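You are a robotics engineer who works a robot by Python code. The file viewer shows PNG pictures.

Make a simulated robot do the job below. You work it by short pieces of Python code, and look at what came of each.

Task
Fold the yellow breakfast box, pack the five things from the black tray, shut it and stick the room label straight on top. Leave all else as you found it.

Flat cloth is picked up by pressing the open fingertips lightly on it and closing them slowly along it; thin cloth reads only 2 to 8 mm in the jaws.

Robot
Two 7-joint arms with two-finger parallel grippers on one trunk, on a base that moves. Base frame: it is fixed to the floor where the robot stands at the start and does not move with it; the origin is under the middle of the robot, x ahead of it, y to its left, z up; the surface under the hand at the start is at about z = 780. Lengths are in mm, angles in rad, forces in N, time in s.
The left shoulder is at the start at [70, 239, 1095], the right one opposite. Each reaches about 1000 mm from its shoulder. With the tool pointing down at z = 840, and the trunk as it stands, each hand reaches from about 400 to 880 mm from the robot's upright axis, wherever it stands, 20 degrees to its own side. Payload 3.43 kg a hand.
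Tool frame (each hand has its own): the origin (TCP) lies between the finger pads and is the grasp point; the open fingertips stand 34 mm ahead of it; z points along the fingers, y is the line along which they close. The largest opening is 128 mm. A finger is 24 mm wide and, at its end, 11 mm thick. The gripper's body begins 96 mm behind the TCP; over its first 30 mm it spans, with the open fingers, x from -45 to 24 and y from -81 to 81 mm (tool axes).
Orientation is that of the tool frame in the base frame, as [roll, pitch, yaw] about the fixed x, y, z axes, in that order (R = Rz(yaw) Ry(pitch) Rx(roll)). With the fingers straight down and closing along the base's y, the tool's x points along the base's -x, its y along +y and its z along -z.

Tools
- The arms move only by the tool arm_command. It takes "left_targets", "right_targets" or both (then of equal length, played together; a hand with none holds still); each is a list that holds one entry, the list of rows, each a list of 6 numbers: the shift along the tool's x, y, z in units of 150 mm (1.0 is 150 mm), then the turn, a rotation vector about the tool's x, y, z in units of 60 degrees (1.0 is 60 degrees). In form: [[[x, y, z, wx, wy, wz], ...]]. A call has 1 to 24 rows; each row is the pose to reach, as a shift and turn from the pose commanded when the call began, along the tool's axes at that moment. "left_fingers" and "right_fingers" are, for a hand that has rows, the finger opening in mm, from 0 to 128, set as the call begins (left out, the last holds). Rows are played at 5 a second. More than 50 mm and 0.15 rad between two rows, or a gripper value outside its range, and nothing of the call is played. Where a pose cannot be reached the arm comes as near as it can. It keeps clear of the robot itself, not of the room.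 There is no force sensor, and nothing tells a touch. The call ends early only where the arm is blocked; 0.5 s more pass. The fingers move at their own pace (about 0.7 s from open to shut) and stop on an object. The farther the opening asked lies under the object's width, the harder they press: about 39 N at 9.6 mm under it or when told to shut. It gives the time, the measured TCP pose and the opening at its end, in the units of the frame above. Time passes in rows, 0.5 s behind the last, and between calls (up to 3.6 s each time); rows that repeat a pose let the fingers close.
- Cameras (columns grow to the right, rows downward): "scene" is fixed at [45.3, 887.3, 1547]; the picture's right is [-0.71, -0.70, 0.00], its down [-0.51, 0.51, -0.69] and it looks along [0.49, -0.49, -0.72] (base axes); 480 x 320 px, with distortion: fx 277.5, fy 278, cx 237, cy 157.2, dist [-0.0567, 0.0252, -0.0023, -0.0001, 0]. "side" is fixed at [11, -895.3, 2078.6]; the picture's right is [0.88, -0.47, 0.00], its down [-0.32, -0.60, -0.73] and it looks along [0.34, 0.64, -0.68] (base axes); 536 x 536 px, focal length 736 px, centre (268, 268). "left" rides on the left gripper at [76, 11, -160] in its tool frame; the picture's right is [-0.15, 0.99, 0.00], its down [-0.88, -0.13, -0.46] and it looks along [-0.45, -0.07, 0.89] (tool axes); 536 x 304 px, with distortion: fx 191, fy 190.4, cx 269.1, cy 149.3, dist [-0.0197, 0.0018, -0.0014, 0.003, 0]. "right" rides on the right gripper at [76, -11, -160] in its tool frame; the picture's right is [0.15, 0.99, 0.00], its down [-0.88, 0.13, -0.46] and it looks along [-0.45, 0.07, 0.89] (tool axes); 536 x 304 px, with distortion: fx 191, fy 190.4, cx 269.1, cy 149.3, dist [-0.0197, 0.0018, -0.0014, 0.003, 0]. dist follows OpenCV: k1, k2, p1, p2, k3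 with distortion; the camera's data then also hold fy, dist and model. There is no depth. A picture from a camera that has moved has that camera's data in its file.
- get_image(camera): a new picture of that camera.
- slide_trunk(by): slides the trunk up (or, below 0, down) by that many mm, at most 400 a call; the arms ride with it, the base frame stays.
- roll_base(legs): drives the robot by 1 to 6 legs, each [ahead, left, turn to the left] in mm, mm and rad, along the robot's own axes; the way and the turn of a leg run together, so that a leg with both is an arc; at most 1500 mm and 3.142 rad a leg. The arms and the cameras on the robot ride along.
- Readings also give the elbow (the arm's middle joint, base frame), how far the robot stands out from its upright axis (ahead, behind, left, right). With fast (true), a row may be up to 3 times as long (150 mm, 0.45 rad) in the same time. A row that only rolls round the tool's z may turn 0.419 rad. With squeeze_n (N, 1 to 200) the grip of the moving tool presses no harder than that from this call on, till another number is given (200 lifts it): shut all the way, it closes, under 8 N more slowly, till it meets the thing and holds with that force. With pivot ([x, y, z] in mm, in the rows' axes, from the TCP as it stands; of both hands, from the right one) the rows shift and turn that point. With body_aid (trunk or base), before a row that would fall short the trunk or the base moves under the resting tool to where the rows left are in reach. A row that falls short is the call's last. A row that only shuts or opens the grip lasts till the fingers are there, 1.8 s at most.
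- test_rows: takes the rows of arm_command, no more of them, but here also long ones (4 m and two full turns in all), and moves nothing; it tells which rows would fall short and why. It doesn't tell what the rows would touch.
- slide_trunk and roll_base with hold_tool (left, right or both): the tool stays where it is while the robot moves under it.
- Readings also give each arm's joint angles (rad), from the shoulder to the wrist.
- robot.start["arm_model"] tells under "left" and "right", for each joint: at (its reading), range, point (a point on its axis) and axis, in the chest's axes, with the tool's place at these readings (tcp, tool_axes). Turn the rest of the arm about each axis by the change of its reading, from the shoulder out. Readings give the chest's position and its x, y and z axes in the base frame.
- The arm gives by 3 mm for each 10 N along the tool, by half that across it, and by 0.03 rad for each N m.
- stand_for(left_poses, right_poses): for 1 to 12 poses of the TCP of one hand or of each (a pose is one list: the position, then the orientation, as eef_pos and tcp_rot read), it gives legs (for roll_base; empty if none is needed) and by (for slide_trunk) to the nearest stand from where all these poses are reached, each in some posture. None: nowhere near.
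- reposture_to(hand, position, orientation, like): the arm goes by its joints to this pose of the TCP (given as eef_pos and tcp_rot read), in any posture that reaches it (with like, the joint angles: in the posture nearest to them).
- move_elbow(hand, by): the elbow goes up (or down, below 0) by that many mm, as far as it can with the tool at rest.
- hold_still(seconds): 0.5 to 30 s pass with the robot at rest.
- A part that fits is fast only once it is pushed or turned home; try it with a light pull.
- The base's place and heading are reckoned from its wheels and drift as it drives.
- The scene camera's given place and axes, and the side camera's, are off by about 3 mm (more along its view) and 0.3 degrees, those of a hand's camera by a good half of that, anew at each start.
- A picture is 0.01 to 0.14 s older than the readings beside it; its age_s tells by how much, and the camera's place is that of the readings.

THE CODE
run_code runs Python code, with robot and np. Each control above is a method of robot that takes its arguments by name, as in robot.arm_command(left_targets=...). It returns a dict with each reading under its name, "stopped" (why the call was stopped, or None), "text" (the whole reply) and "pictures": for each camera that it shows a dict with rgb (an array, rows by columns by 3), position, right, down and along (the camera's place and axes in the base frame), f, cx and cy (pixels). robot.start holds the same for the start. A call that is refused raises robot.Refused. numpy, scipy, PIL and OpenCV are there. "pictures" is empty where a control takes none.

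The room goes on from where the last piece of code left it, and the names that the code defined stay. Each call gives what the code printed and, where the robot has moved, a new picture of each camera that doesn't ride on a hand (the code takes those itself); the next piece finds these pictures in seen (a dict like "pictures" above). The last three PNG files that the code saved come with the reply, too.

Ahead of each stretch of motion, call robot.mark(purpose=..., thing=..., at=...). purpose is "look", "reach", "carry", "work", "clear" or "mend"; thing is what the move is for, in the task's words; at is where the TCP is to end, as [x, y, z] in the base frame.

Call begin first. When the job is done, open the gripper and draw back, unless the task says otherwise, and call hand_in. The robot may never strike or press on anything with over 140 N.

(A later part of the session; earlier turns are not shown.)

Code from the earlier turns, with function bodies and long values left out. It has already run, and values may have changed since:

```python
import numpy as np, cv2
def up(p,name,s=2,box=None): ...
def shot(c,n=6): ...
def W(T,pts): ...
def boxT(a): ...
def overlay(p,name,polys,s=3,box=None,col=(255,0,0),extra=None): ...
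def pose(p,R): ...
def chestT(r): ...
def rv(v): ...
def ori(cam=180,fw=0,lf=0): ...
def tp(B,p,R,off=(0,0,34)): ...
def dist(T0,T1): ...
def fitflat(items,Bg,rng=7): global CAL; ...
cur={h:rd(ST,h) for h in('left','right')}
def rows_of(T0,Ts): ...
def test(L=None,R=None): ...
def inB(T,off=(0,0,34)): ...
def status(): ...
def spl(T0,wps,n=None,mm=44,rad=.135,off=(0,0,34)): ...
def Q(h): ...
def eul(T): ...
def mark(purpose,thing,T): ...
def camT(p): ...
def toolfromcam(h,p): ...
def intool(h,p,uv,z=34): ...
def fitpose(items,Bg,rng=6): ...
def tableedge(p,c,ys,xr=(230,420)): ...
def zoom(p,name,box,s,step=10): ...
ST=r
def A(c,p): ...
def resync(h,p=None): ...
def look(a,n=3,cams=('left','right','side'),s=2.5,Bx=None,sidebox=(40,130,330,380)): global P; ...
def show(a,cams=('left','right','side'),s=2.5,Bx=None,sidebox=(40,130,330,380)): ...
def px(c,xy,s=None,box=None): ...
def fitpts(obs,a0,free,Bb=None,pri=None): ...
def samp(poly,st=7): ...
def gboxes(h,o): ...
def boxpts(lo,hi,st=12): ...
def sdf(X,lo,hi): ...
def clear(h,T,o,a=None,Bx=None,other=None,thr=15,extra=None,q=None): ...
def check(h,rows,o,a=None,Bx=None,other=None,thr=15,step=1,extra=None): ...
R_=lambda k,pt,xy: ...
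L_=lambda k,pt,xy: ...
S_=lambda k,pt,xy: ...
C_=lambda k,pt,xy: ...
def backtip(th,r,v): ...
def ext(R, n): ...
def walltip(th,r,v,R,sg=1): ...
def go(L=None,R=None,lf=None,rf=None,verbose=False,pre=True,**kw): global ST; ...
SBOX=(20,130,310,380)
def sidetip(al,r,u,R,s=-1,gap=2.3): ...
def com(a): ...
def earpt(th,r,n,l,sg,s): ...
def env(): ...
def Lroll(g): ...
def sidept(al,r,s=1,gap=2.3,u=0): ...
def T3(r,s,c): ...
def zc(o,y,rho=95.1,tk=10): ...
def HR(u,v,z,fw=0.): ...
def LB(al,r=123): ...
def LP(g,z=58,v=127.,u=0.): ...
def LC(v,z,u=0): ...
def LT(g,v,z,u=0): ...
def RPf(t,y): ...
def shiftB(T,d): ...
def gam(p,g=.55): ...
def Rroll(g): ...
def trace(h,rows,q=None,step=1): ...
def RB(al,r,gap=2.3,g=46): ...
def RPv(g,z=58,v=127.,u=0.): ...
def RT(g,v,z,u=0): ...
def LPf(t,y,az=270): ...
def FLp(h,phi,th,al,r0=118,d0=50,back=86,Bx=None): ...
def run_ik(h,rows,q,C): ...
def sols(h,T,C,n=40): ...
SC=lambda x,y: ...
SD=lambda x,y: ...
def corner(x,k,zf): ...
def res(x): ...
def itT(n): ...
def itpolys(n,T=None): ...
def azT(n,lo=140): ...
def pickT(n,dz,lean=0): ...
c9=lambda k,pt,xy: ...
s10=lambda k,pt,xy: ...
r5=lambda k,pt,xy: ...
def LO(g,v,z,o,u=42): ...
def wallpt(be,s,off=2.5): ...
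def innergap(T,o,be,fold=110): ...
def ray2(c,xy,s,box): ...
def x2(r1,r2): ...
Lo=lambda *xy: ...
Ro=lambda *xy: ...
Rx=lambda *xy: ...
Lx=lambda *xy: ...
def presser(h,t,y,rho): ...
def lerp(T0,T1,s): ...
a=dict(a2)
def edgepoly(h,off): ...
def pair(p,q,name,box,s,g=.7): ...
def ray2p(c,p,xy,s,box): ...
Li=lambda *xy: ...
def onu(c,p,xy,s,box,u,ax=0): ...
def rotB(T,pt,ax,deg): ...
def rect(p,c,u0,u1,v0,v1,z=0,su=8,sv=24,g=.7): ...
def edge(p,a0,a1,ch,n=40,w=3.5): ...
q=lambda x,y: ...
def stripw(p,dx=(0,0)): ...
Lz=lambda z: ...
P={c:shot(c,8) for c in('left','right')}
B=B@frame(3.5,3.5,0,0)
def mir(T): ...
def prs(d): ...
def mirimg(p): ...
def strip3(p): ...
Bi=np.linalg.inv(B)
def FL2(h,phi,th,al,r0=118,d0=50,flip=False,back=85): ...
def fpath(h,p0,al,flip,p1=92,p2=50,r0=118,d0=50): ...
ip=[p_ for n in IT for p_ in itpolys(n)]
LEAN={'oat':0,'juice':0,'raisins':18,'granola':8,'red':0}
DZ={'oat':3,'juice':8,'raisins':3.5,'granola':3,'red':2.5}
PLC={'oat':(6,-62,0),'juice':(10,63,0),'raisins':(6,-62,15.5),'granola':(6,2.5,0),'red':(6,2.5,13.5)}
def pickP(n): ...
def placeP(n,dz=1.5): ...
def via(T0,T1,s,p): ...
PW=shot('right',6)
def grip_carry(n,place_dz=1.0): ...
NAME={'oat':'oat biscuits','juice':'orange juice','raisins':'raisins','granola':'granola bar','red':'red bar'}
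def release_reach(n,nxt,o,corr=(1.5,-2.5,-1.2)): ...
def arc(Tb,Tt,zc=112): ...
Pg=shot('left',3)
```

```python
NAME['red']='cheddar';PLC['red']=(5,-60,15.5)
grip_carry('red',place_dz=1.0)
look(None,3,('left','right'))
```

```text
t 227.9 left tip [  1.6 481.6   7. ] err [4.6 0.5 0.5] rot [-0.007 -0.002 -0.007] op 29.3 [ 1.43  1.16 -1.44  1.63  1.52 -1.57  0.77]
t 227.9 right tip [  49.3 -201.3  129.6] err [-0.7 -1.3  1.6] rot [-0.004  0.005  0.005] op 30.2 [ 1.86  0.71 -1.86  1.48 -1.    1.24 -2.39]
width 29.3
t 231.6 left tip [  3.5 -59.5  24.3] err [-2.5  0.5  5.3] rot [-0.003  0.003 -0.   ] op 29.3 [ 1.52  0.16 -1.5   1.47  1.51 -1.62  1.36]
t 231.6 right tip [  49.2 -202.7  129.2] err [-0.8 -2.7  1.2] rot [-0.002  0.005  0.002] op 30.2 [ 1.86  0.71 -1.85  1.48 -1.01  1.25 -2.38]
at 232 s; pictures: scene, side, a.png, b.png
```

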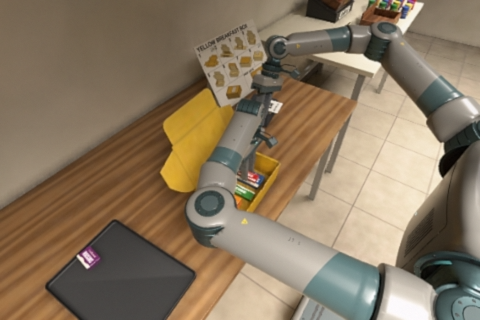

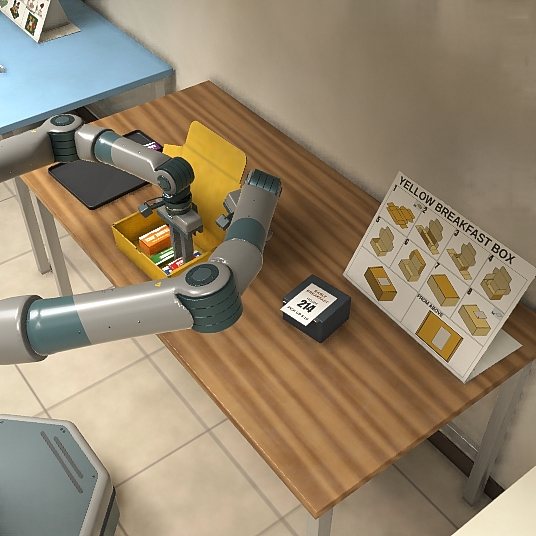

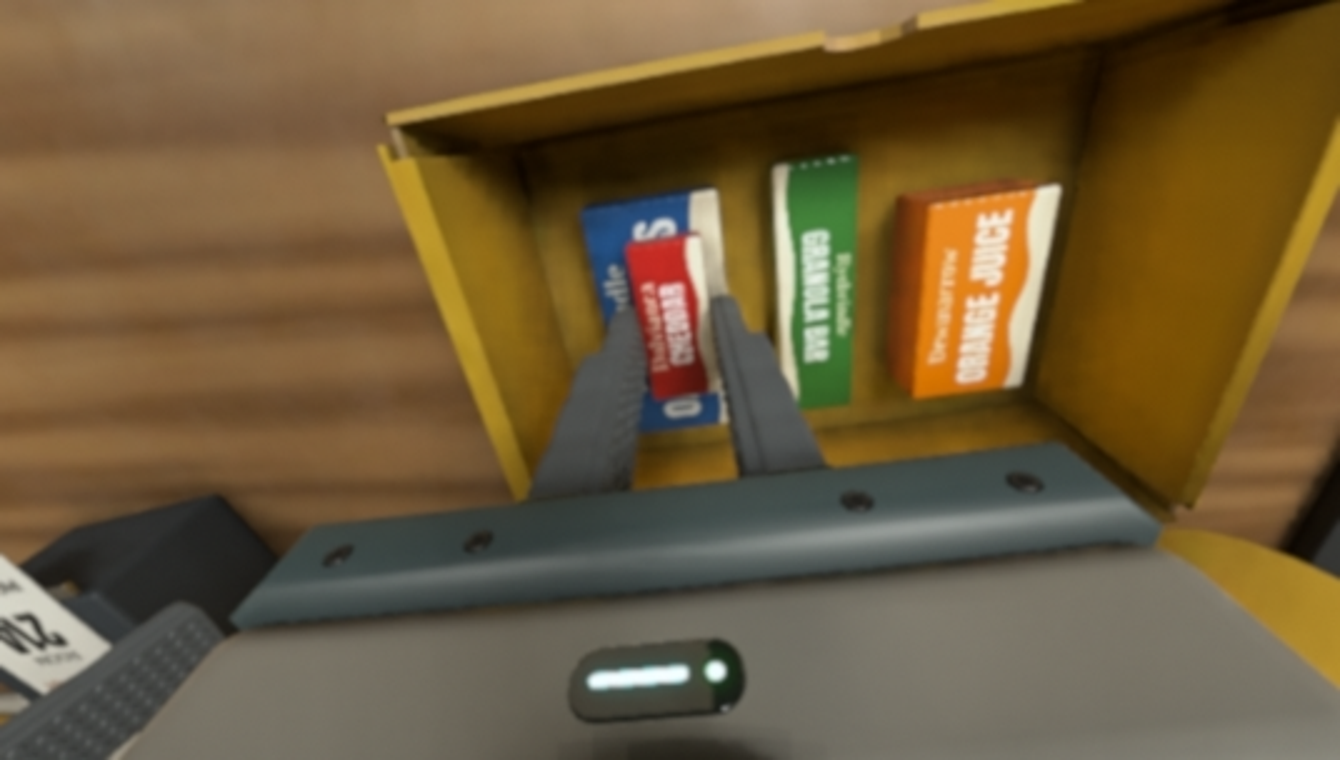

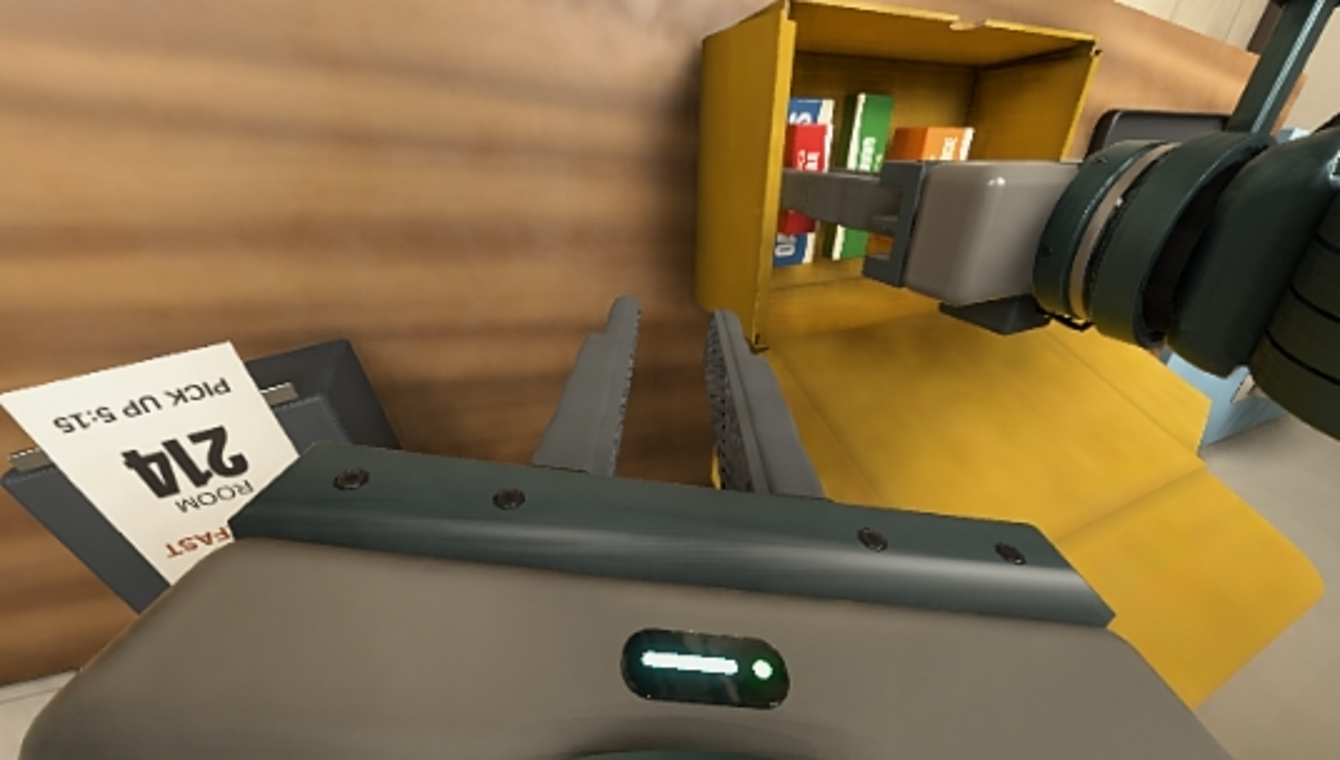

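```python
LEAN['raisins']=14;DZ['raisins']=4.5
Tp=pickP('raisins');rows=spl(cur['left'],arc(cur['left'],Tp)+[Tp],rad=.14,mm=46)
qs,w,mm,pt=run_ik('left',rows,Q('left'),chestT(ST));print(w,mm,qs[-1].round(2))
if w<1 and qs[-1][3]>.5:
    release_reach('red','raisins',64,corr=(2,0,-0.5))
    Pg=shot('left',3);overlay(A('left',Pg),'a.png',ip,2.8);up(shot('right',3),'b.png',2.5)
```

```text
0.0009037147346778127 0.294207250072291 [ 1.47  0.68 -1.42  0.83  1.44 -1.34  0.06]
t 233.3 left tip [  2.4 -59.   19.7] err [-3.6  1.   0.7] rot [-0.001  0.005 -0.   ] op 64.2 [ 1.51  0.16 -1.51  1.48  1.5  -1.62  1.36]
t 233.3 right tip [  51.  -201.5  127.4] err [ 1.  -1.5 -0.6] rot [-0.002  0.005  0.002] op 30.2 [ 1.86  0.71 -1.85  1.48 -1.01  1.25 -2.38]
t 237.6 left tip [232.8 434.5   8.3] err [-1.8  1.5 -0.2] rot [ 0.001  0.    -0.001] op 64.2 [ 1.47  0.7  -1.42  0.88  1.44 -1.34  0.08]
t 237.6 right tip [  49.9 -202.3  127.7] err [-0.1 -2.3 -0.3] rot [-0.004  0.006  0.003] op 30.2 [ 1.87  0.71 -1.87  1.49 -1.    1.24 -2.39]
at 238 s; pictures: scene, side, a.png, b.png
```

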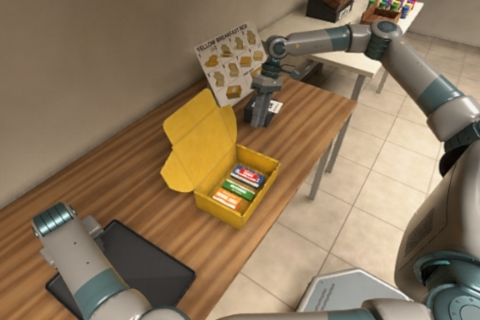

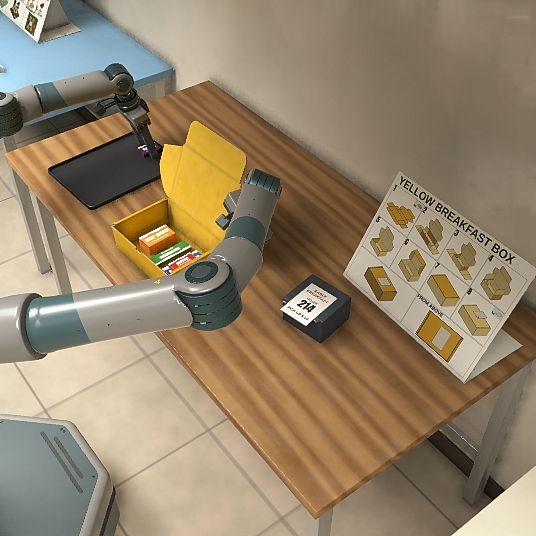

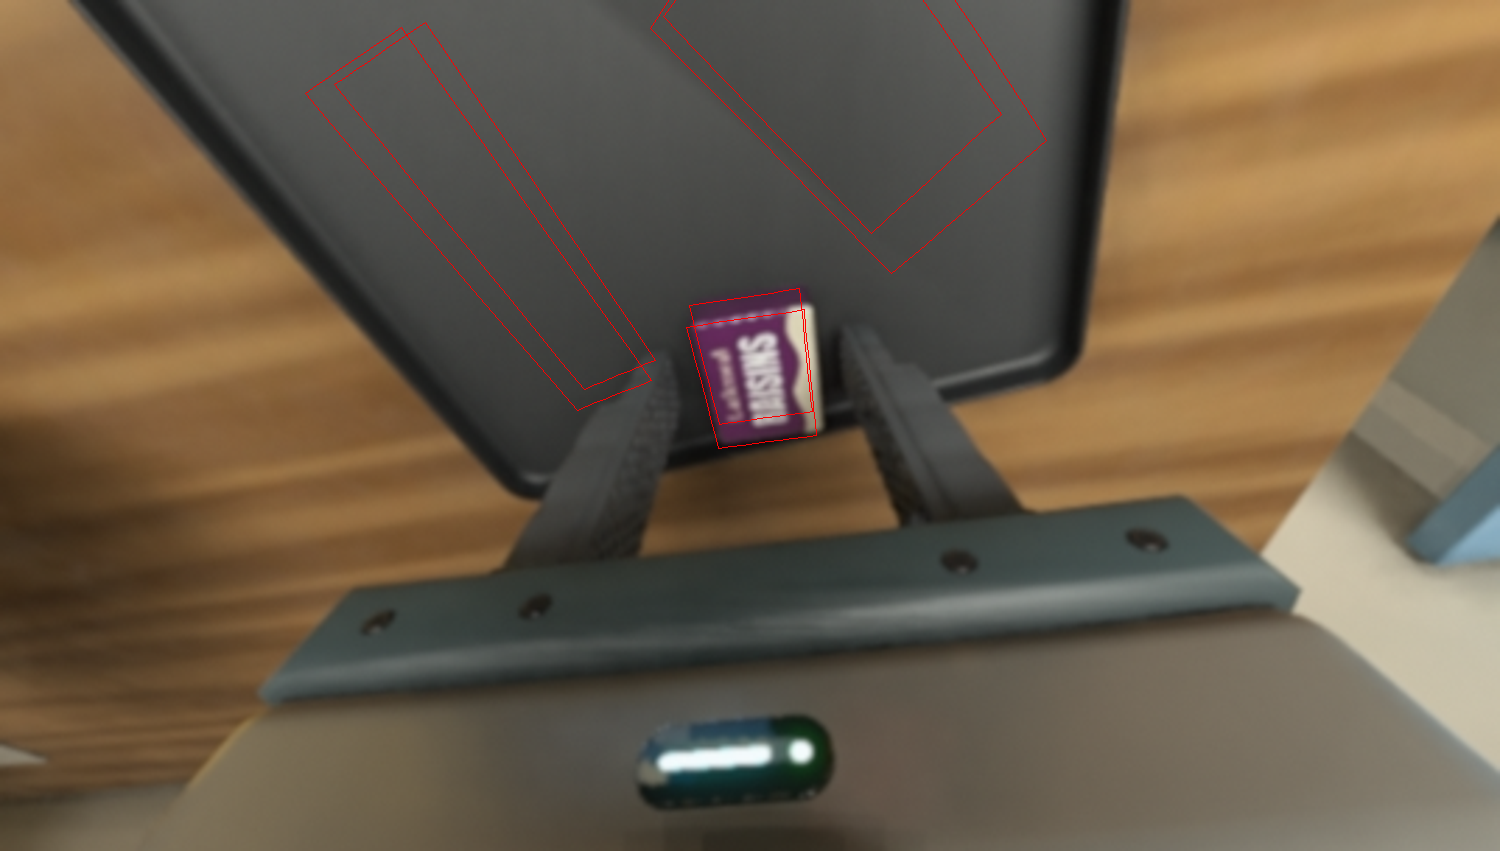

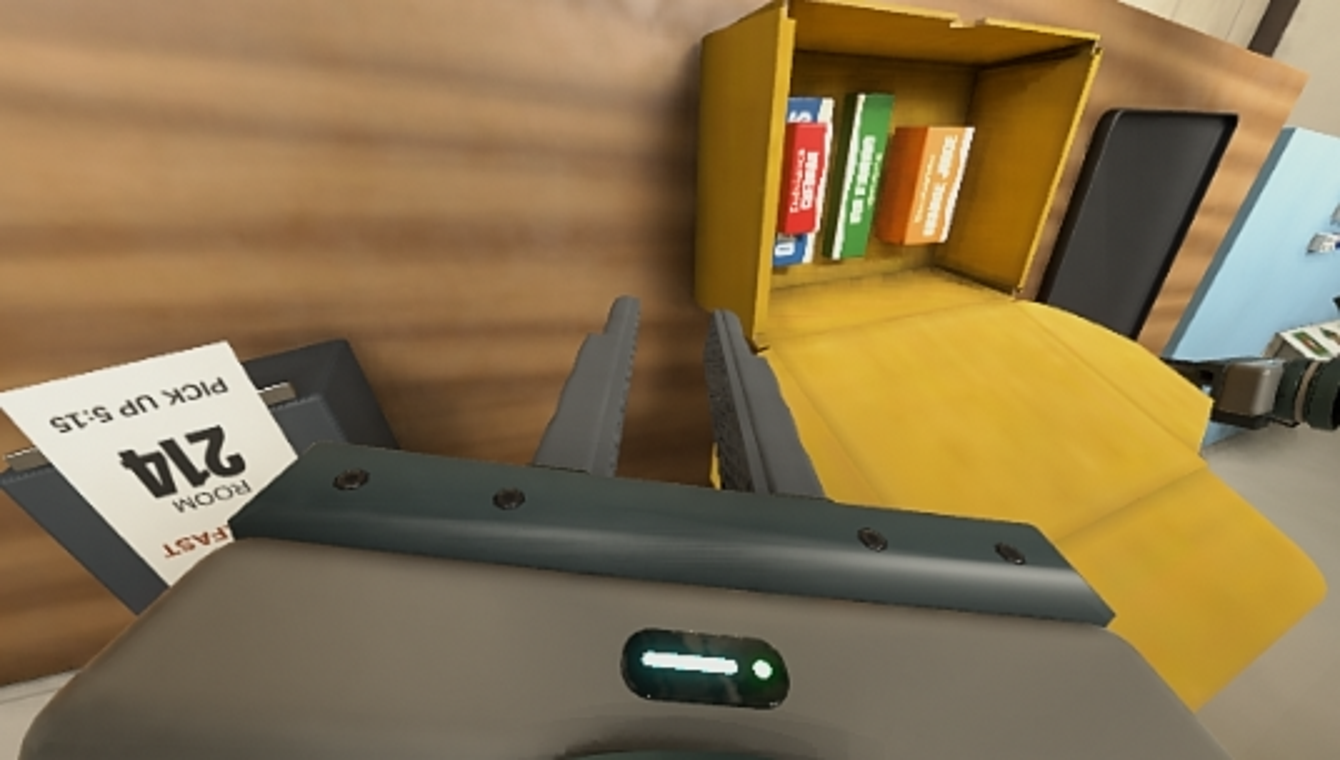

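```python
PLC['raisins']=(8,1,14.5)
grip_carry('raisins',place_dz=1.0)
look(a,4,('left','right','side'),sidebox=SBOX)
```

```text
t 239.3 left tip [232.6 434.1   8.2] err [-2.   1.2 -0.3] rot [ 0.    -0.002 -0.001] op 41.2 [ 1.47  0.7  -1.42  0.88  1.44 -1.34  0.09]
t 239.3 right tip [  49.8 -202.4  127.8] err [-0.2 -2.4 -0.2] rot [-0.004  0.006  0.003] op 30.2 [ 1.87  0.71 -1.87  1.49 -1.    1.24 -2.39]
width 41.2
t 242.8 left tip [ 5.9  1.6 22.1] err [-3.1  0.6  2.9] rot [-0.003 -0.001 -0.004] op 41.2 [ 1.5   0.33 -1.53  1.81  1.26 -1.59  1.52]
t 242.8 right tip [  49.5 -201.5  128.9] err [-0.5 -1.5  0.9] rot [-0.002  0.005  0.004] op 30.2 [ 1.87  0.71 -1.87  1.49 -1.    1.24 -2.39]
at 243 s; pictures: scene, side, a.png, b.png, c.png
```

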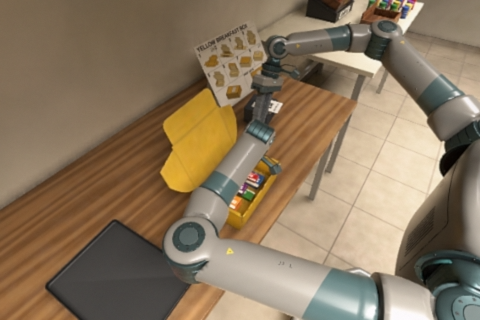

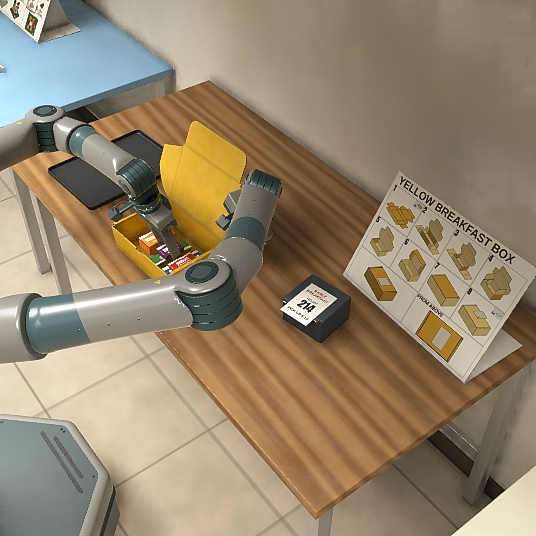

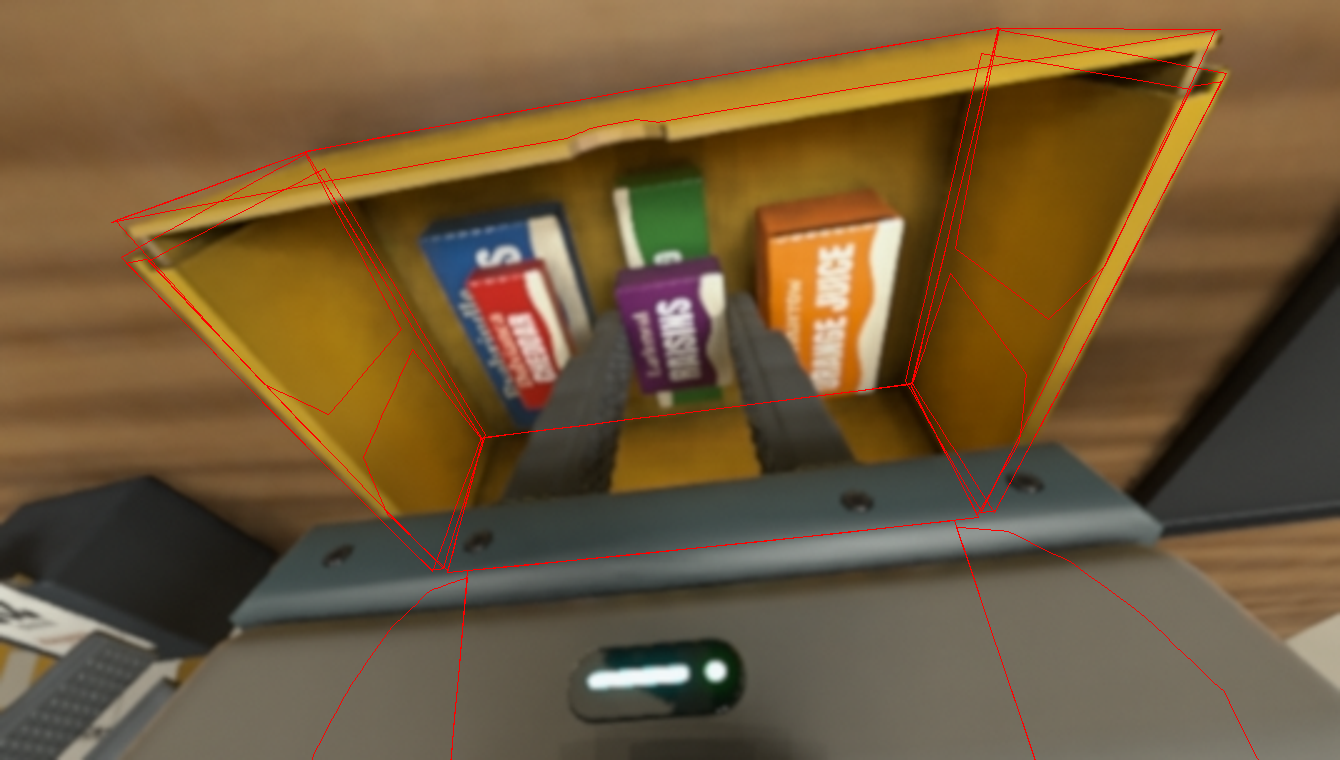

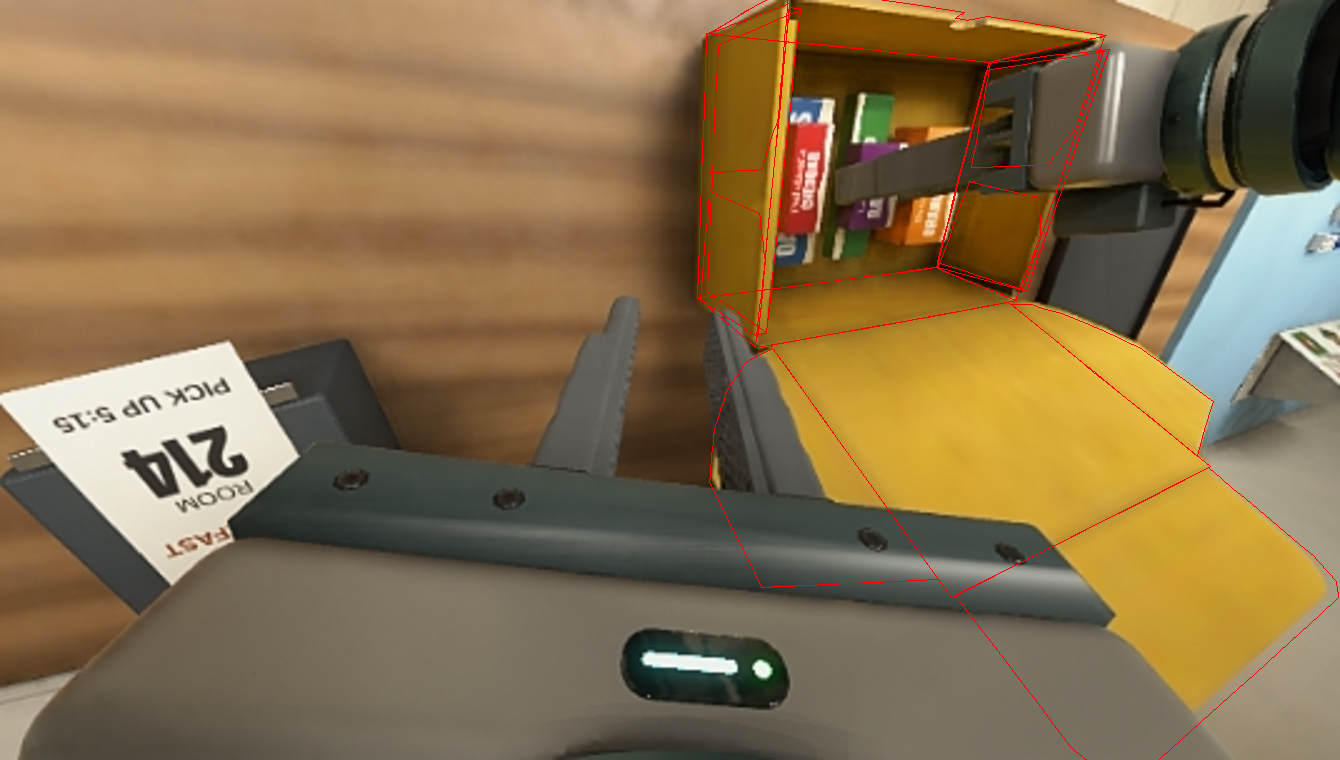

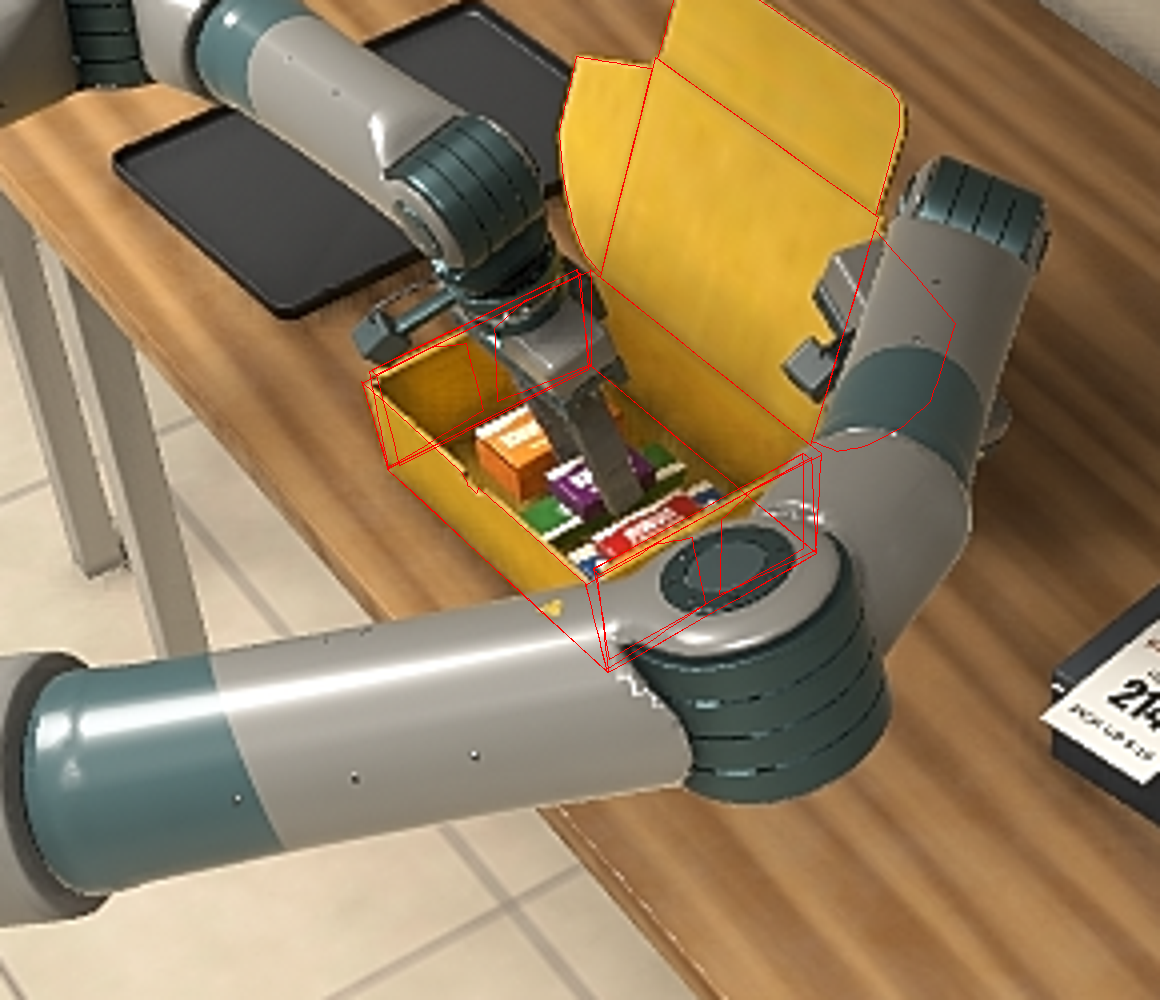

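```python
a.update(front=86,back=84,lid=-16)
def lidA(phi,thL,thR=None,tk=0,back=84):
    return dict(a,back=back,lid=180-phi-back,dL=thL,dR=thL if thR is None else thR,tuck=tk)
def FG(h,phi,th,al=10,r0=115,d0=50): return FL2(h,phi,th,al,r0,d0,flip=(h=='left'),back=84)
def TK(phi,tk,d0=43,ins=25,be=0,back=84):
    "right hand pinching the tuck's right edge; ins = fingertip depth past the edge"
    T=boxT({'back':back,'lid':180-phi-back,'tuck':tk})['tuck'];b=np.radians(be)
    z=np.array([np.sin(b),np.cos(b),0]);x=np.array([-np.cos(b),np.sin(b),0]);R=np.c_[x,np.cross(z,x),z]
    return B@T@pose(np.array([322+d0,-111+ins,-1.25])-34*z,R)
def back_(T,d): return T@pose([0,0,-d],np.eye(3))
C=chestT(ST)
for dz in(60,90,120):
  C2=C@pose([0,0,dz],np.eye(3))
  for al in(5,12):
    for p0 in(106,109,112):
      o_=[]
      for h in('left','right'):
        T0=shiftB(cur[h],(0,0,dz));G=FG(h,p0,0,al);pre=back_(G,55)
        s=1 if h=='left' else -1
        appr=spl(T0,[via(T0,pre,.55,(70,s*150,235)),pre,G],rad=.14)
        fold=[FG(h,p0+(92-p0)*t,96*t,al) for t in np.linspace(0,1,8)[1:]]+[FG(h,p,96,al) for p in np.linspace(92,48,6)[1:]]
        qs,w,mm,pt=run_ik(h,appr+fold,Q(h),C2)
        o_.append('%s w%.0f m%.2f q4min %.2f q6 %.2f..%.2f end %s'%(h,w,mm,qs[:,3].min(),np.abs(qs[:,5]).min(),np.abs(qs[:,5]).max(),qs[-1].round(1)))
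      print(dz,al,p0,*o_,sep=' | ')
```

```text
60 | 5 | 106 | left w0 m0.12 q4min 0.68 q6 1.25..1.89 end [ 1.9  0.5 -2.1  2.4  0.7 -1.5  2.2] | right w0 m0.15 q4min 0.31 q6 0.84..1.86 end [ 2.   0.3 -2.3  2.3 -2.5  1.2  2.4]
60 | 5 | 109 | left w0 m0.05 q4min 0.39 q6 1.20..1.96 end [ 1.9  0.4 -2.2  2.4  0.7 -1.4  2.3] | right w1630 m0.00 q4min 0.03 q6 1.24..2.01 end [ 0.4 -0.4 -0.2  2.3  2.7  1.9 -0. ]
60 | 5 | 112 | left w1204 m0.00 q4min 0.03 q6 0.00..2.01 end [ 2.2 -0.4  2.6  2.5  2.9  1.   1.2] | right w1482 m0.00 q4min 0.03 q6 1.25..2.01 end [ 0.4 -0.4 -0.2  2.3  2.7  1.9 -0. ]
60 | 12 | 106 | left w0 m0.10 q4min 0.71 q6 1.38..1.87 end [ 1.7  0.5 -2.   2.4  0.5 -1.7  2.2] | right w0 m0.15 q4min 0.41 q6 0.85..1.80 end [ 2.   0.3 -2.4  2.4 -2.6  1.4  2.5]
60 | 12 | 109 | left w0 m0.08 q4min 0.48 q6 1.32..1.93 end [ 1.8  0.5 -2.1  2.4  0.5 -1.6  2.3] | right w1641 m0.00 q4min 0.03 q6 1.25..2.01 end [ 0.3 -0.3 -0.3  2.4  2.7  1.8  0.1]
60 | 12 | 112 | left w1561 m0.00 q4min 0.03 q6 1.08..2.01 end [ 3.   2.6  1.8  0.   1.4 -2.  -3. ] | right w1623 m0.00 q4min 0.03 q6 1.25..2.01 end [ 0.3 -0.3 -0.3  2.4  2.7  1.8  0.1]
90 | 5 | 106 | left w0 m0.15 q4min 0.71 q6 1.32..1.86 end [ 1.7  0.5 -2.1  2.4  0.6 -1.6  2.2] | right w0 m0.20 q4min 0.41 q6 0.84..1.78 end [ 2.   0.3 -2.3  2.3 -2.5  1.3  2.4]
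90 | 5 | 109 | left w0 m0.08 q4min 0.45 q6 1.26..1.93 end [ 1.8  0.5 -2.1  2.4  0.6 -1.5  2.2] | right w1625 m0.00 q4min 0.03 q6 1.23..2.01 end [ 0.3 -0.3 -0.2  2.3  2.7  1.8  0. ]
90 | 5 | 112 | left w1574 m0.00 q4min 0.03 q6 0.08..2.01 end [ 2.1 -0.4  2.6  2.5  2.9  1.   1.2] | right w40 m0.12 q4min 0.23 q6 0.84..1.88 end [ 2.   0.3 -2.3  2.3 -2.5  1.3  2.4]
90 | 12 | 106 | left w0 m0.13 q4min 0.75 q6 1.43..1.84 end [ 1.6  0.5 -2.   2.4  0.4 -1.7  2.2] | right w0 m0.17 q4min 0.47 q6 0.85..1.74 end [ 1.9  0.3 -2.4  2.3 -2.7  1.5  2.5]
90 | 12 | 109 | left w0 m0.11 q4min 0.52 q6 1.38..1.90 end [ 1.6  0.5 -2.1  2.4  0.4 -1.7  2.2] | right w1644 m0.00 q4min 0.03 q6 1.24..2.01 end [ 0.2 -0.3 -0.3  2.3  2.8  1.7  0.1]
90 | 12 | 112 | left w9 m0.05 q4min 0.28 q6 1.01..1.95 end [ 1.9  0.3 -2.3  2.4  0.5 -1.5  2.5] | right w36 m0.12 q4min 0.20 q6 0.86..1.89 end [ 1.9  0.3 -2.4  2.3 -2.7  1.5  2.5]
120 | 5 | 106 | left w0 m0.17 q4min 0.73 q6 1.36..1.83 end [ 1.6  0.5 -2.   2.3  0.5 -1.6  2.1] | right w0 m0.22 q4min 0.46 q6 0.85..1.73 end [ 1.9  0.3 -2.3  2.3 -2.6  1.3  2.4]
120 | 5 | 109 | left w0 m0.12 q4min 0.49 q6 1.31..1.89 end [ 1.6  0.5 -2.1  2.3  0.5 -1.6  2.2] | right w1617 m0.00 q4min 0.03 q6 1.22..2.01 end [ 0.2 -0.3 -0.2  2.3  2.8  1.7  0.1]
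120 | 5 | 112 | left w1855 m0.00 q4min 0.03 q6 0.36..2.01 end [ 3.   2.6  2.2  0.   1.8 -2.  -3. ] | right w37 m0.15 q4min 0.22 q6 0.84..1.86 end [ 1.9  0.3 -2.3  2.3 -2.6  1.3  2.4]
120 | 12 | 106 | left w0 m0.16 q4min 0.77 q6 1.45..1.81 end [ 1.5  0.5 -2.   2.4  0.3 -1.7  2.1] | right w0 m0.13 q4min 0.51 q6 0.85..1.68 end [ 1.8  0.3 -2.4  2.3 -2.7  1.5  2.5]
120 | 12 | 109 | left w0 m0.14 q4min 0.55 q6 1.41..1.87 end [ 1.5  0.5 -2.   2.4  0.3 -1.7  2.2] | right w1639 m0.00 q4min 0.03 q6 1.23..2.01 end [ 0.2 -0.2 -0.3  2.3  2.8  1.6  0.1]
120 | 12 | 112 | left w7 m0.10 q4min 0.33 q6 1.12..1.91 end [ 1.7  0.4 -2.3  2.4  0.4 -1.6  2.4] | right w34 m0.13 q4min 0.25 q6 0.85..1.84 end [ 1.8  0.3 -2.4  2.3 -2.7  1.5  2.5]
at 243 s; pictures: none, as the robot has not moved
```

```python
dz=110;C2=C@pose([0,0,dz],np.eye(3));AL=8;P0_=106
def FG(h,phi,th,al=8,r0=115,d0=50): return FL2(h,phi,th,al,r0,d0,flip=(h=='left'),back=84)
def rep(name,h,rows,q,o,aa=None,other=None,thr=10,show=True):
    qs,w,mm,pt=run_ik(h,rows,q,C2)
    print(name,h,len(rows),'w%.1f m%.2f q4 %.2f..%.2f q6 %.2f..%.2f'%(w,mm,qs[:,3].min(),qs[:,3].max(),np.abs(qs[:,5]).min(),np.abs(qs[:,5]).max()),qs[-1].round(2),'elbow',W(Bi,pt[3]).round())
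    if show and aa is not None:
        for i,T in enumerate(rows):
            c=clear(h,T,o,aa[i] if isinstance(aa,list) else aa,other=None if other is None else (other[0][min(i,len(other[0])-1)],other[1]),thr=thr)
            if c: print('    ',i,inB(T).round(),' '.join('%s/%s:%.0f'%(g,k,d) for d,g,k in c[:6]))
    return qs[-1]
PL={};qq={}
for h in('left','right'):
    s=1 if h=='left' else -1
    T0=shiftB(cur[h],(0,0,dz));G=FG(h,P0_,0 if s>0 else -4);pre=FG(h,P0_,0 if s>0 else -4,r0=157,d0=84)
    wp=[via(T0,pre,.45,(35,105,190)),via(T0,pre,.8,(80,185,218))] if s>0 else [via(T0,pre,.6,(85,-212,230))]
    PL[h]=spl(T0,wp+[pre,G],rad=.14)
    qq[h]=rep('appr',h,PL[h],Q(h),62,a)
fa=[(P0_+(92-P0_)*t,96*t) for t in np.linspace(0,1,15)[1:]]+[(p,96) for p in np.linspace(92,48,8)[1:]]
FR={h:[FG(h,p,t) for p,t in fa] for h in('left','right')}
for h,h2 in(('left','right'),('right','left')):
    print(h,[ (i,[x for x in clear(h,FR[h][i],2.5,lidA(*fa[i]),other=(FR[h2][i],3),thr=12) if x[2] not in('dL','dR')][:4]) for i in range(0,len(fa),4)])
    qq[h]=rep('fold',h,FR[h],qq[h],3)
```

```text
appr left 13 w0.0 m0.18 q4 0.78..1.81 q6 1.51..1.83 [ 1.58  0.36 -1.54  0.86  1.82 -1.76 -0.97] elbow [-112.  346.  421.]
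appr right 12 w0.0 m0.24 q4 0.38..1.47 q6 1.24..1.77 [ 1.73  0.12 -2.16  0.59 -0.79  1.64 -1.31] elbow [-128. -278.  466.]
left [(0, []), (4, []), (8, []), (12, []), (16, []), (20, [])]
fold left 21 w0.0 m0.16 q4 0.97..2.35 q6 1.41..1.72 [ 1.55  0.53 -1.98  2.35  0.46 -1.66  2.12] elbow [-136.  417.  398.]
right [(0, []), (4, []), (8, []), (12, []), (16, []), (20, [])]
fold right 21 w0.1 m0.20 q4 0.81..2.31 q6 0.84..1.51 [ 1.85  0.31 -2.33  2.31 -2.64  1.4   2.4 ] elbow [-153. -359.  509.]
at 243 s; pictures: none, as the robot has not moved
```

```python
PH=48
G=FG('right',PH,96);T1=back_(G,42);K=TK(PH,0);Kp=back_(K,50)
print(inB(G).round(),inB(T1).round(),inB(Kp).round(),inB(K).round(),np.degrees(dist(T1,Kp)[1]))
for nm,mids in [('direct',[via(T1,Kp,.45,(-45,-160,190))]),
                ('steep',[tp(B,(-45,-160,195),rv([0,0,0])@ori(-10,22,-25))]),
                ('steep2',[tp(B,(-45,-160,195),ori(-20,25,-40))])]:
    rows=spl(G,[T1]+mids+[Kp,K],rad=.14)
    q1=rep(nm,'right',rows,qq['right'],22,lidA(PH,96,88),other=([FG('left',PH,96)],3),thr=6)
ta=[(PH+(36-PH)*t,102*t) for t in np.linspace(0,1,15)[1:]]+[(p,102) for p in np.linspace(36,22,4)[1:]]
rows=[TK(*x) for x in ta]
q2=rep('tuck','right',rows,q1,3)
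for i in range(0,len(ta),2): print(i,np.round(ta[i]),inB(rows[i]).round(),[x for x in clear('right',rows[i],2.5,lidA(ta[i][0],88,88,ta[i][1]),thr=14) if x[2]!='tuck'][:5])
```

```text
[ -11. -110.  121.] [ -43. -109.  148.] [ -45. -136.  231.] [-45. -86. 231.] 121.64105648189204
direct right 18 w0.1 m0.09 q4 1.67..2.43 q6 0.39..1.49 [ 1.25  0.91 -1.61  1.71  0.01  0.81  0.48] elbow [-295. -563.  324.]
steep right 18 w0.1 m0.09 q4 1.67..2.42 q6 0.54..1.48 [ 1.3   0.91 -1.68  1.71  0.06  0.82  0.44] elbow [-291. -563.  334.]
steep2 right 18 w0.1 m0.08 q4 1.67..2.43 q6 0.37..1.48 [ 1.29  0.91 -1.66  1.71  0.05  0.82  0.45] elbow [-292. -563.  332.]
tuck right 17 w0.0 m0.77 q4 1.56..1.75 q6 0.80..0.96 [ 0.69  0.79 -1.08  1.56 -0.45  0.96 -1.62] elbow [-349. -525.  177.]
0 [47.  7.] [-51. -86. 225.] []
2 [45. 22.] [-61. -86. 212.] []
4 [44. 36.] [-68. -86. 197.] []
6 [42. 51.] [-71. -86. 181.] []
8 [40. 66.] [-71. -86. 166.] []
10 [39. 80.] [-68. -86. 152.] [(8.6, 'F+', 'dR'), (13.0, 'f+', 'dR')]
12 [37. 95.] [-62. -86. 140.] [(4.3, 'F+', 'dR'), (4.8, 'f+', 'dR')]
14 [ 31. 102.] [-62. -86. 123.] [(0.7, 'f+', 'dR'), (3.7, 'F+', 'dR')]
16 [ 22. 102.] [-67. -86.  97.] [(-2.1, 'F+', 'bR'), (-1.2, 'F+', 'oR'), (-0.2, 'f+', 'bR'), (0.7, 'f+', 'dR'), (0.7, 'f+', 'iR')]
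at 243 s; pictures: none, as the robot has not moved
```

```python
mark('clear','raisins',shiftB(cur['left'],(0,0,110)))
go([cur['left']],None,lf=49)
ST=robot.slide_trunk(by=110);print(ST['stopped'])
for h in cur: cur[h]=shiftB(cur[h],(0,0,110))
status();print(W(Bi,chestT(ST)[:3,3]))
look(a,4,('left','right','side'),sidebox=SBOX)
```

```text
t 243.3 left tip [ 5.5  1.4 21.6] err [-3.5  0.4  2.4] rot [-0.005  0.001 -0.005] op 49.3 [ 1.5   0.33 -1.53  1.81  1.26 -1.59  1.52]
t 243.3 right tip [  49.5 -201.6  128.6] err [-0.5 -1.6  0.6] rot [-0.002  0.005  0.004] op 30.2 [ 1.87  0.71 -1.87  1.49 -1.    1.24 -2.39]
None
t 245.4 left tip [  5.9   0.3 129. ] err [-3.1 -0.7 -0.2] rot [-0.003  0.001 -0.004] op 49.2 [ 1.5   0.33 -1.53  1.81  1.26 -1.58  1.52]
t 245.4 right tip [  51.3 -202.4  236.2] err [ 1.3 -2.4 -1.8] rot [-0.002  0.005  0.004] op 30.2 [ 1.86  0.71 -1.85  1.49 -1.01  1.24 -2.38]
[-607.84    11.595  416.1  ]
at 245 s; pictures: scene, side, a.png, b.png, c.png
```

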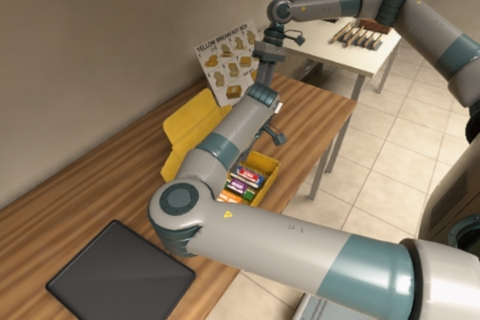

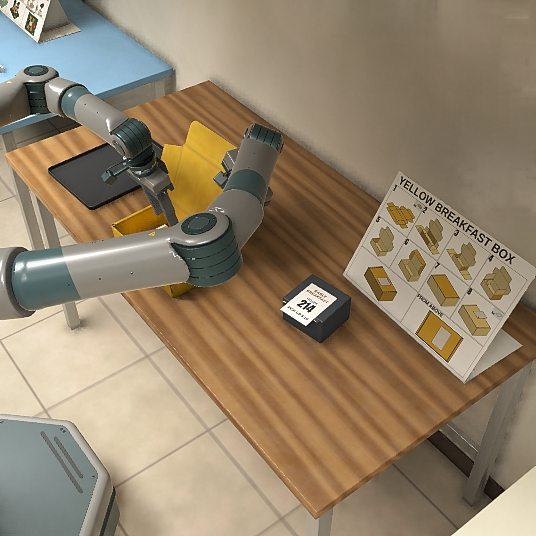

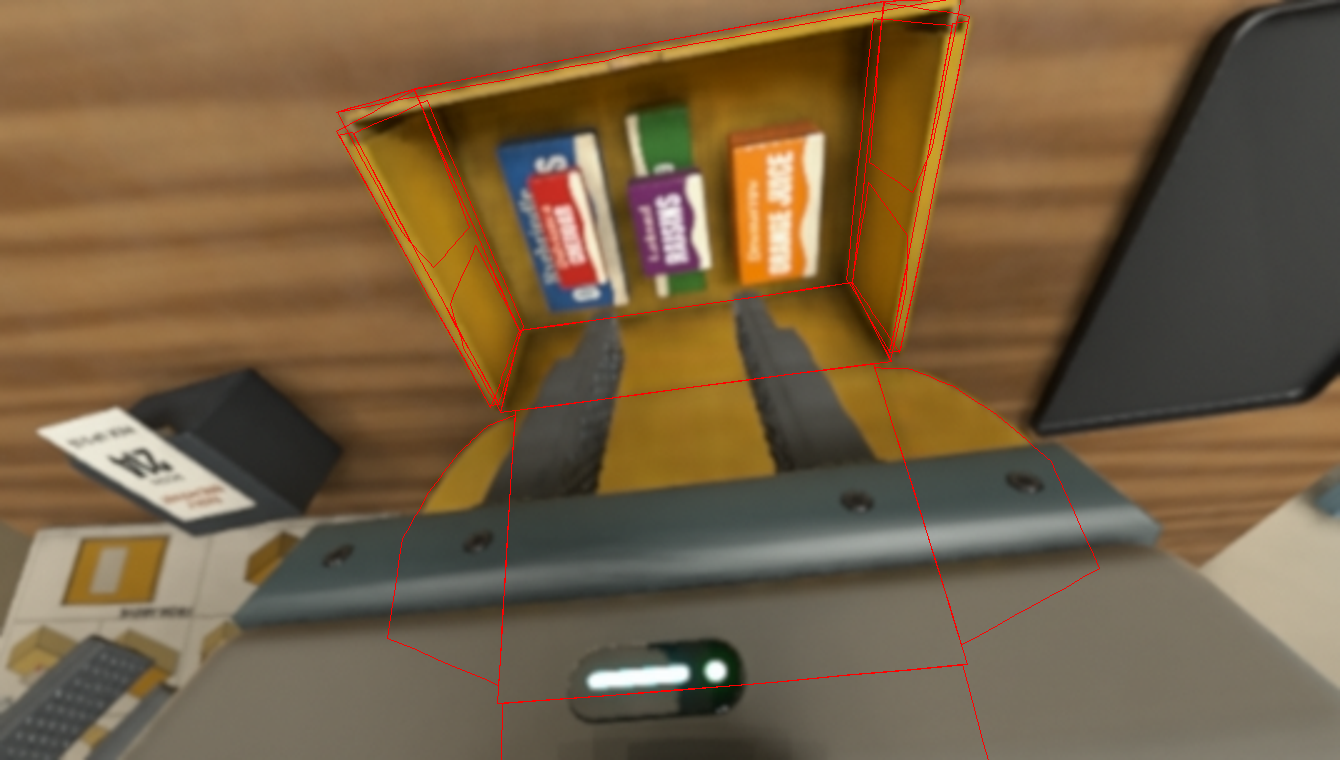

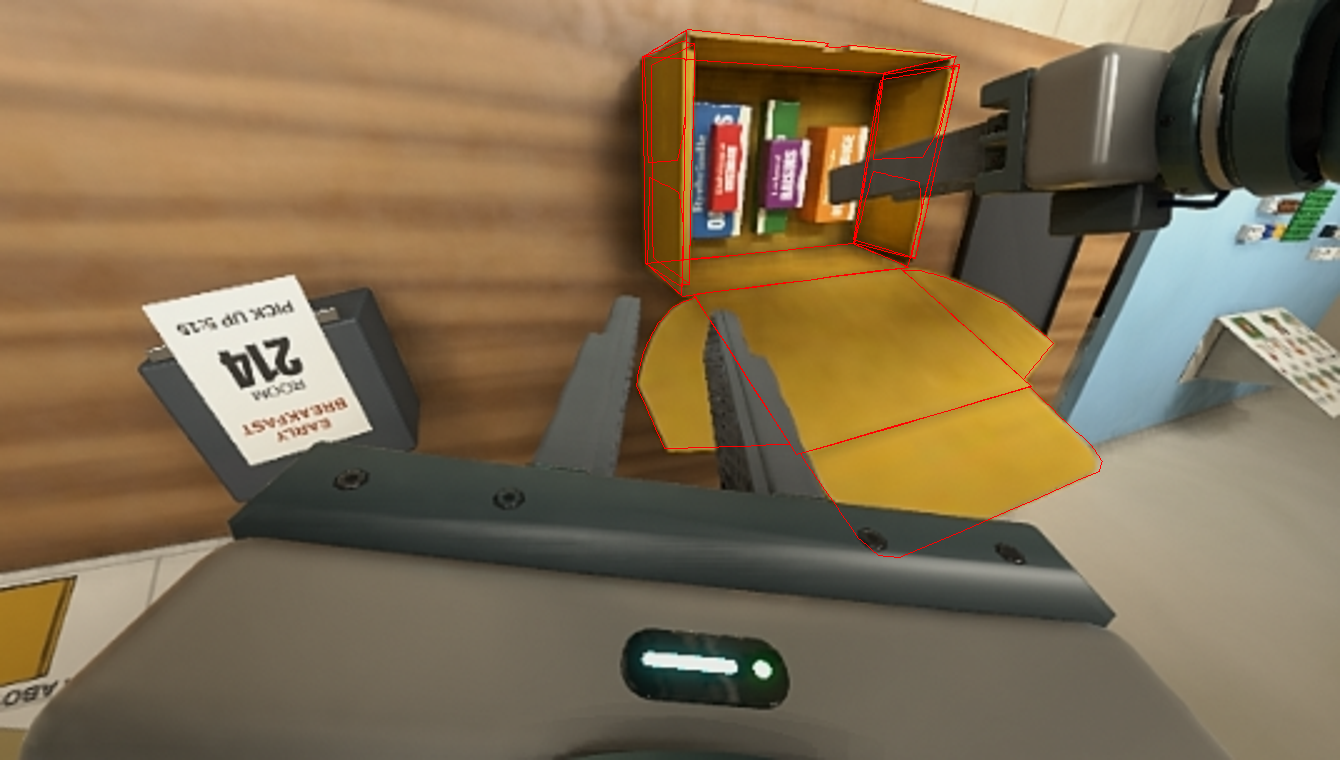

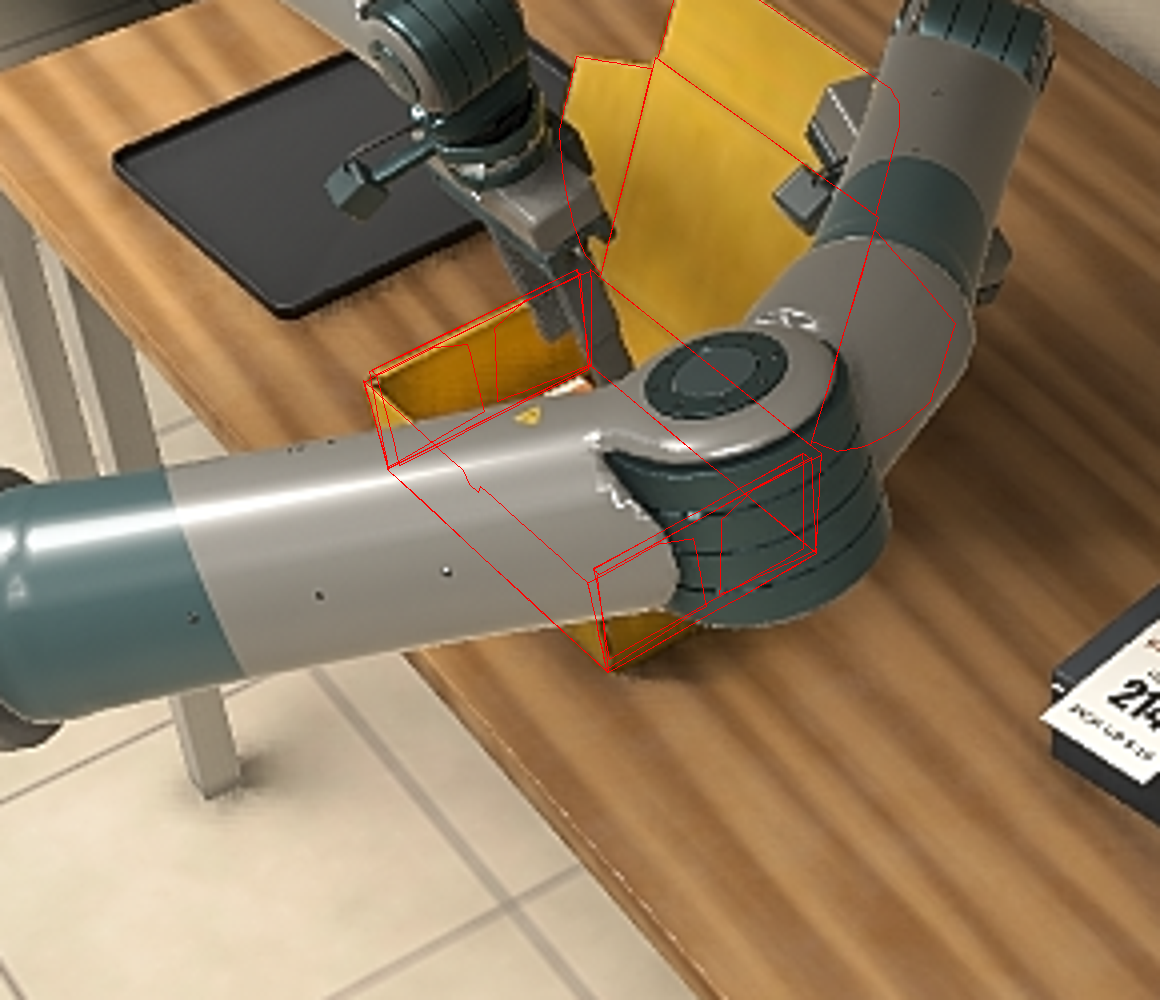

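```python
PLab=[('left',P['left']),('right',P['right']),('right',PW)]
C2=chestT(ST)
for h in('left','right'):
    s=1 if h=='left' else -1
    T0=cur[h];th0=0 if s>0 else -4;G=FG(h,P0_,th0);pre=FG(h,P0_,th0,r0=155,d0=86)
    wp=[via(T0,pre,.45,(35,105,190)),via(T0,pre,.8,(80,185,218))] if s>0 else [via(T0,pre,.6,(85,-212,230))]
    PL[h]=spl(T0,wp+[pre,G],n=14,rad=.14)
    rep('appr',h,PL[h],Q(h),62,a,thr=13)
mark('reach','dust flaps of the lid',PL['right'][-1])
go(PL['left'],PL['right'],lf=62,rf=62)
look(a,3,('left','right','side'),sidebox=(90,70,330,320))
```

```text
appr left 14 w0.0 m0.19 q4 0.78..1.81 q6 1.51..1.82 [ 1.58  0.36 -1.55  0.86  1.83 -1.76 -0.98] elbow [-112.  345.  422.]
     10 [ 99. 191. 217.] f+/dL:12
appr right 14 w0.0 m0.26 q4 0.41..1.47 q6 1.25..1.75 [ 1.73  0.12 -2.14  0.58 -0.8   1.65 -1.31] elbow [-129. -278.  464.]
     12 [ 132. -186.  198.] f+/dR:13
     13 [ 122. -161.  173.] f+/dR:12 F+/dR:12
t 249.3 left tip [114.4 162.  176. ] err [-4.2  0.9  2.4] rot [-0.006 -0.    -0.002] op 62.0 [ 1.54  0.38 -1.41  0.92  1.73 -1.81 -0.92]
t 249.3 right tip [ 122.6 -163.4  175.3] err [ 0.8 -2.5  2.7] rot [-0.004  0.001 -0.001] op 61.9 [ 1.74  0.16 -2.08  0.65 -0.85  1.64 -1.27]
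at 249 s; pictures: scene, side, a.png, b.png, c.png
```

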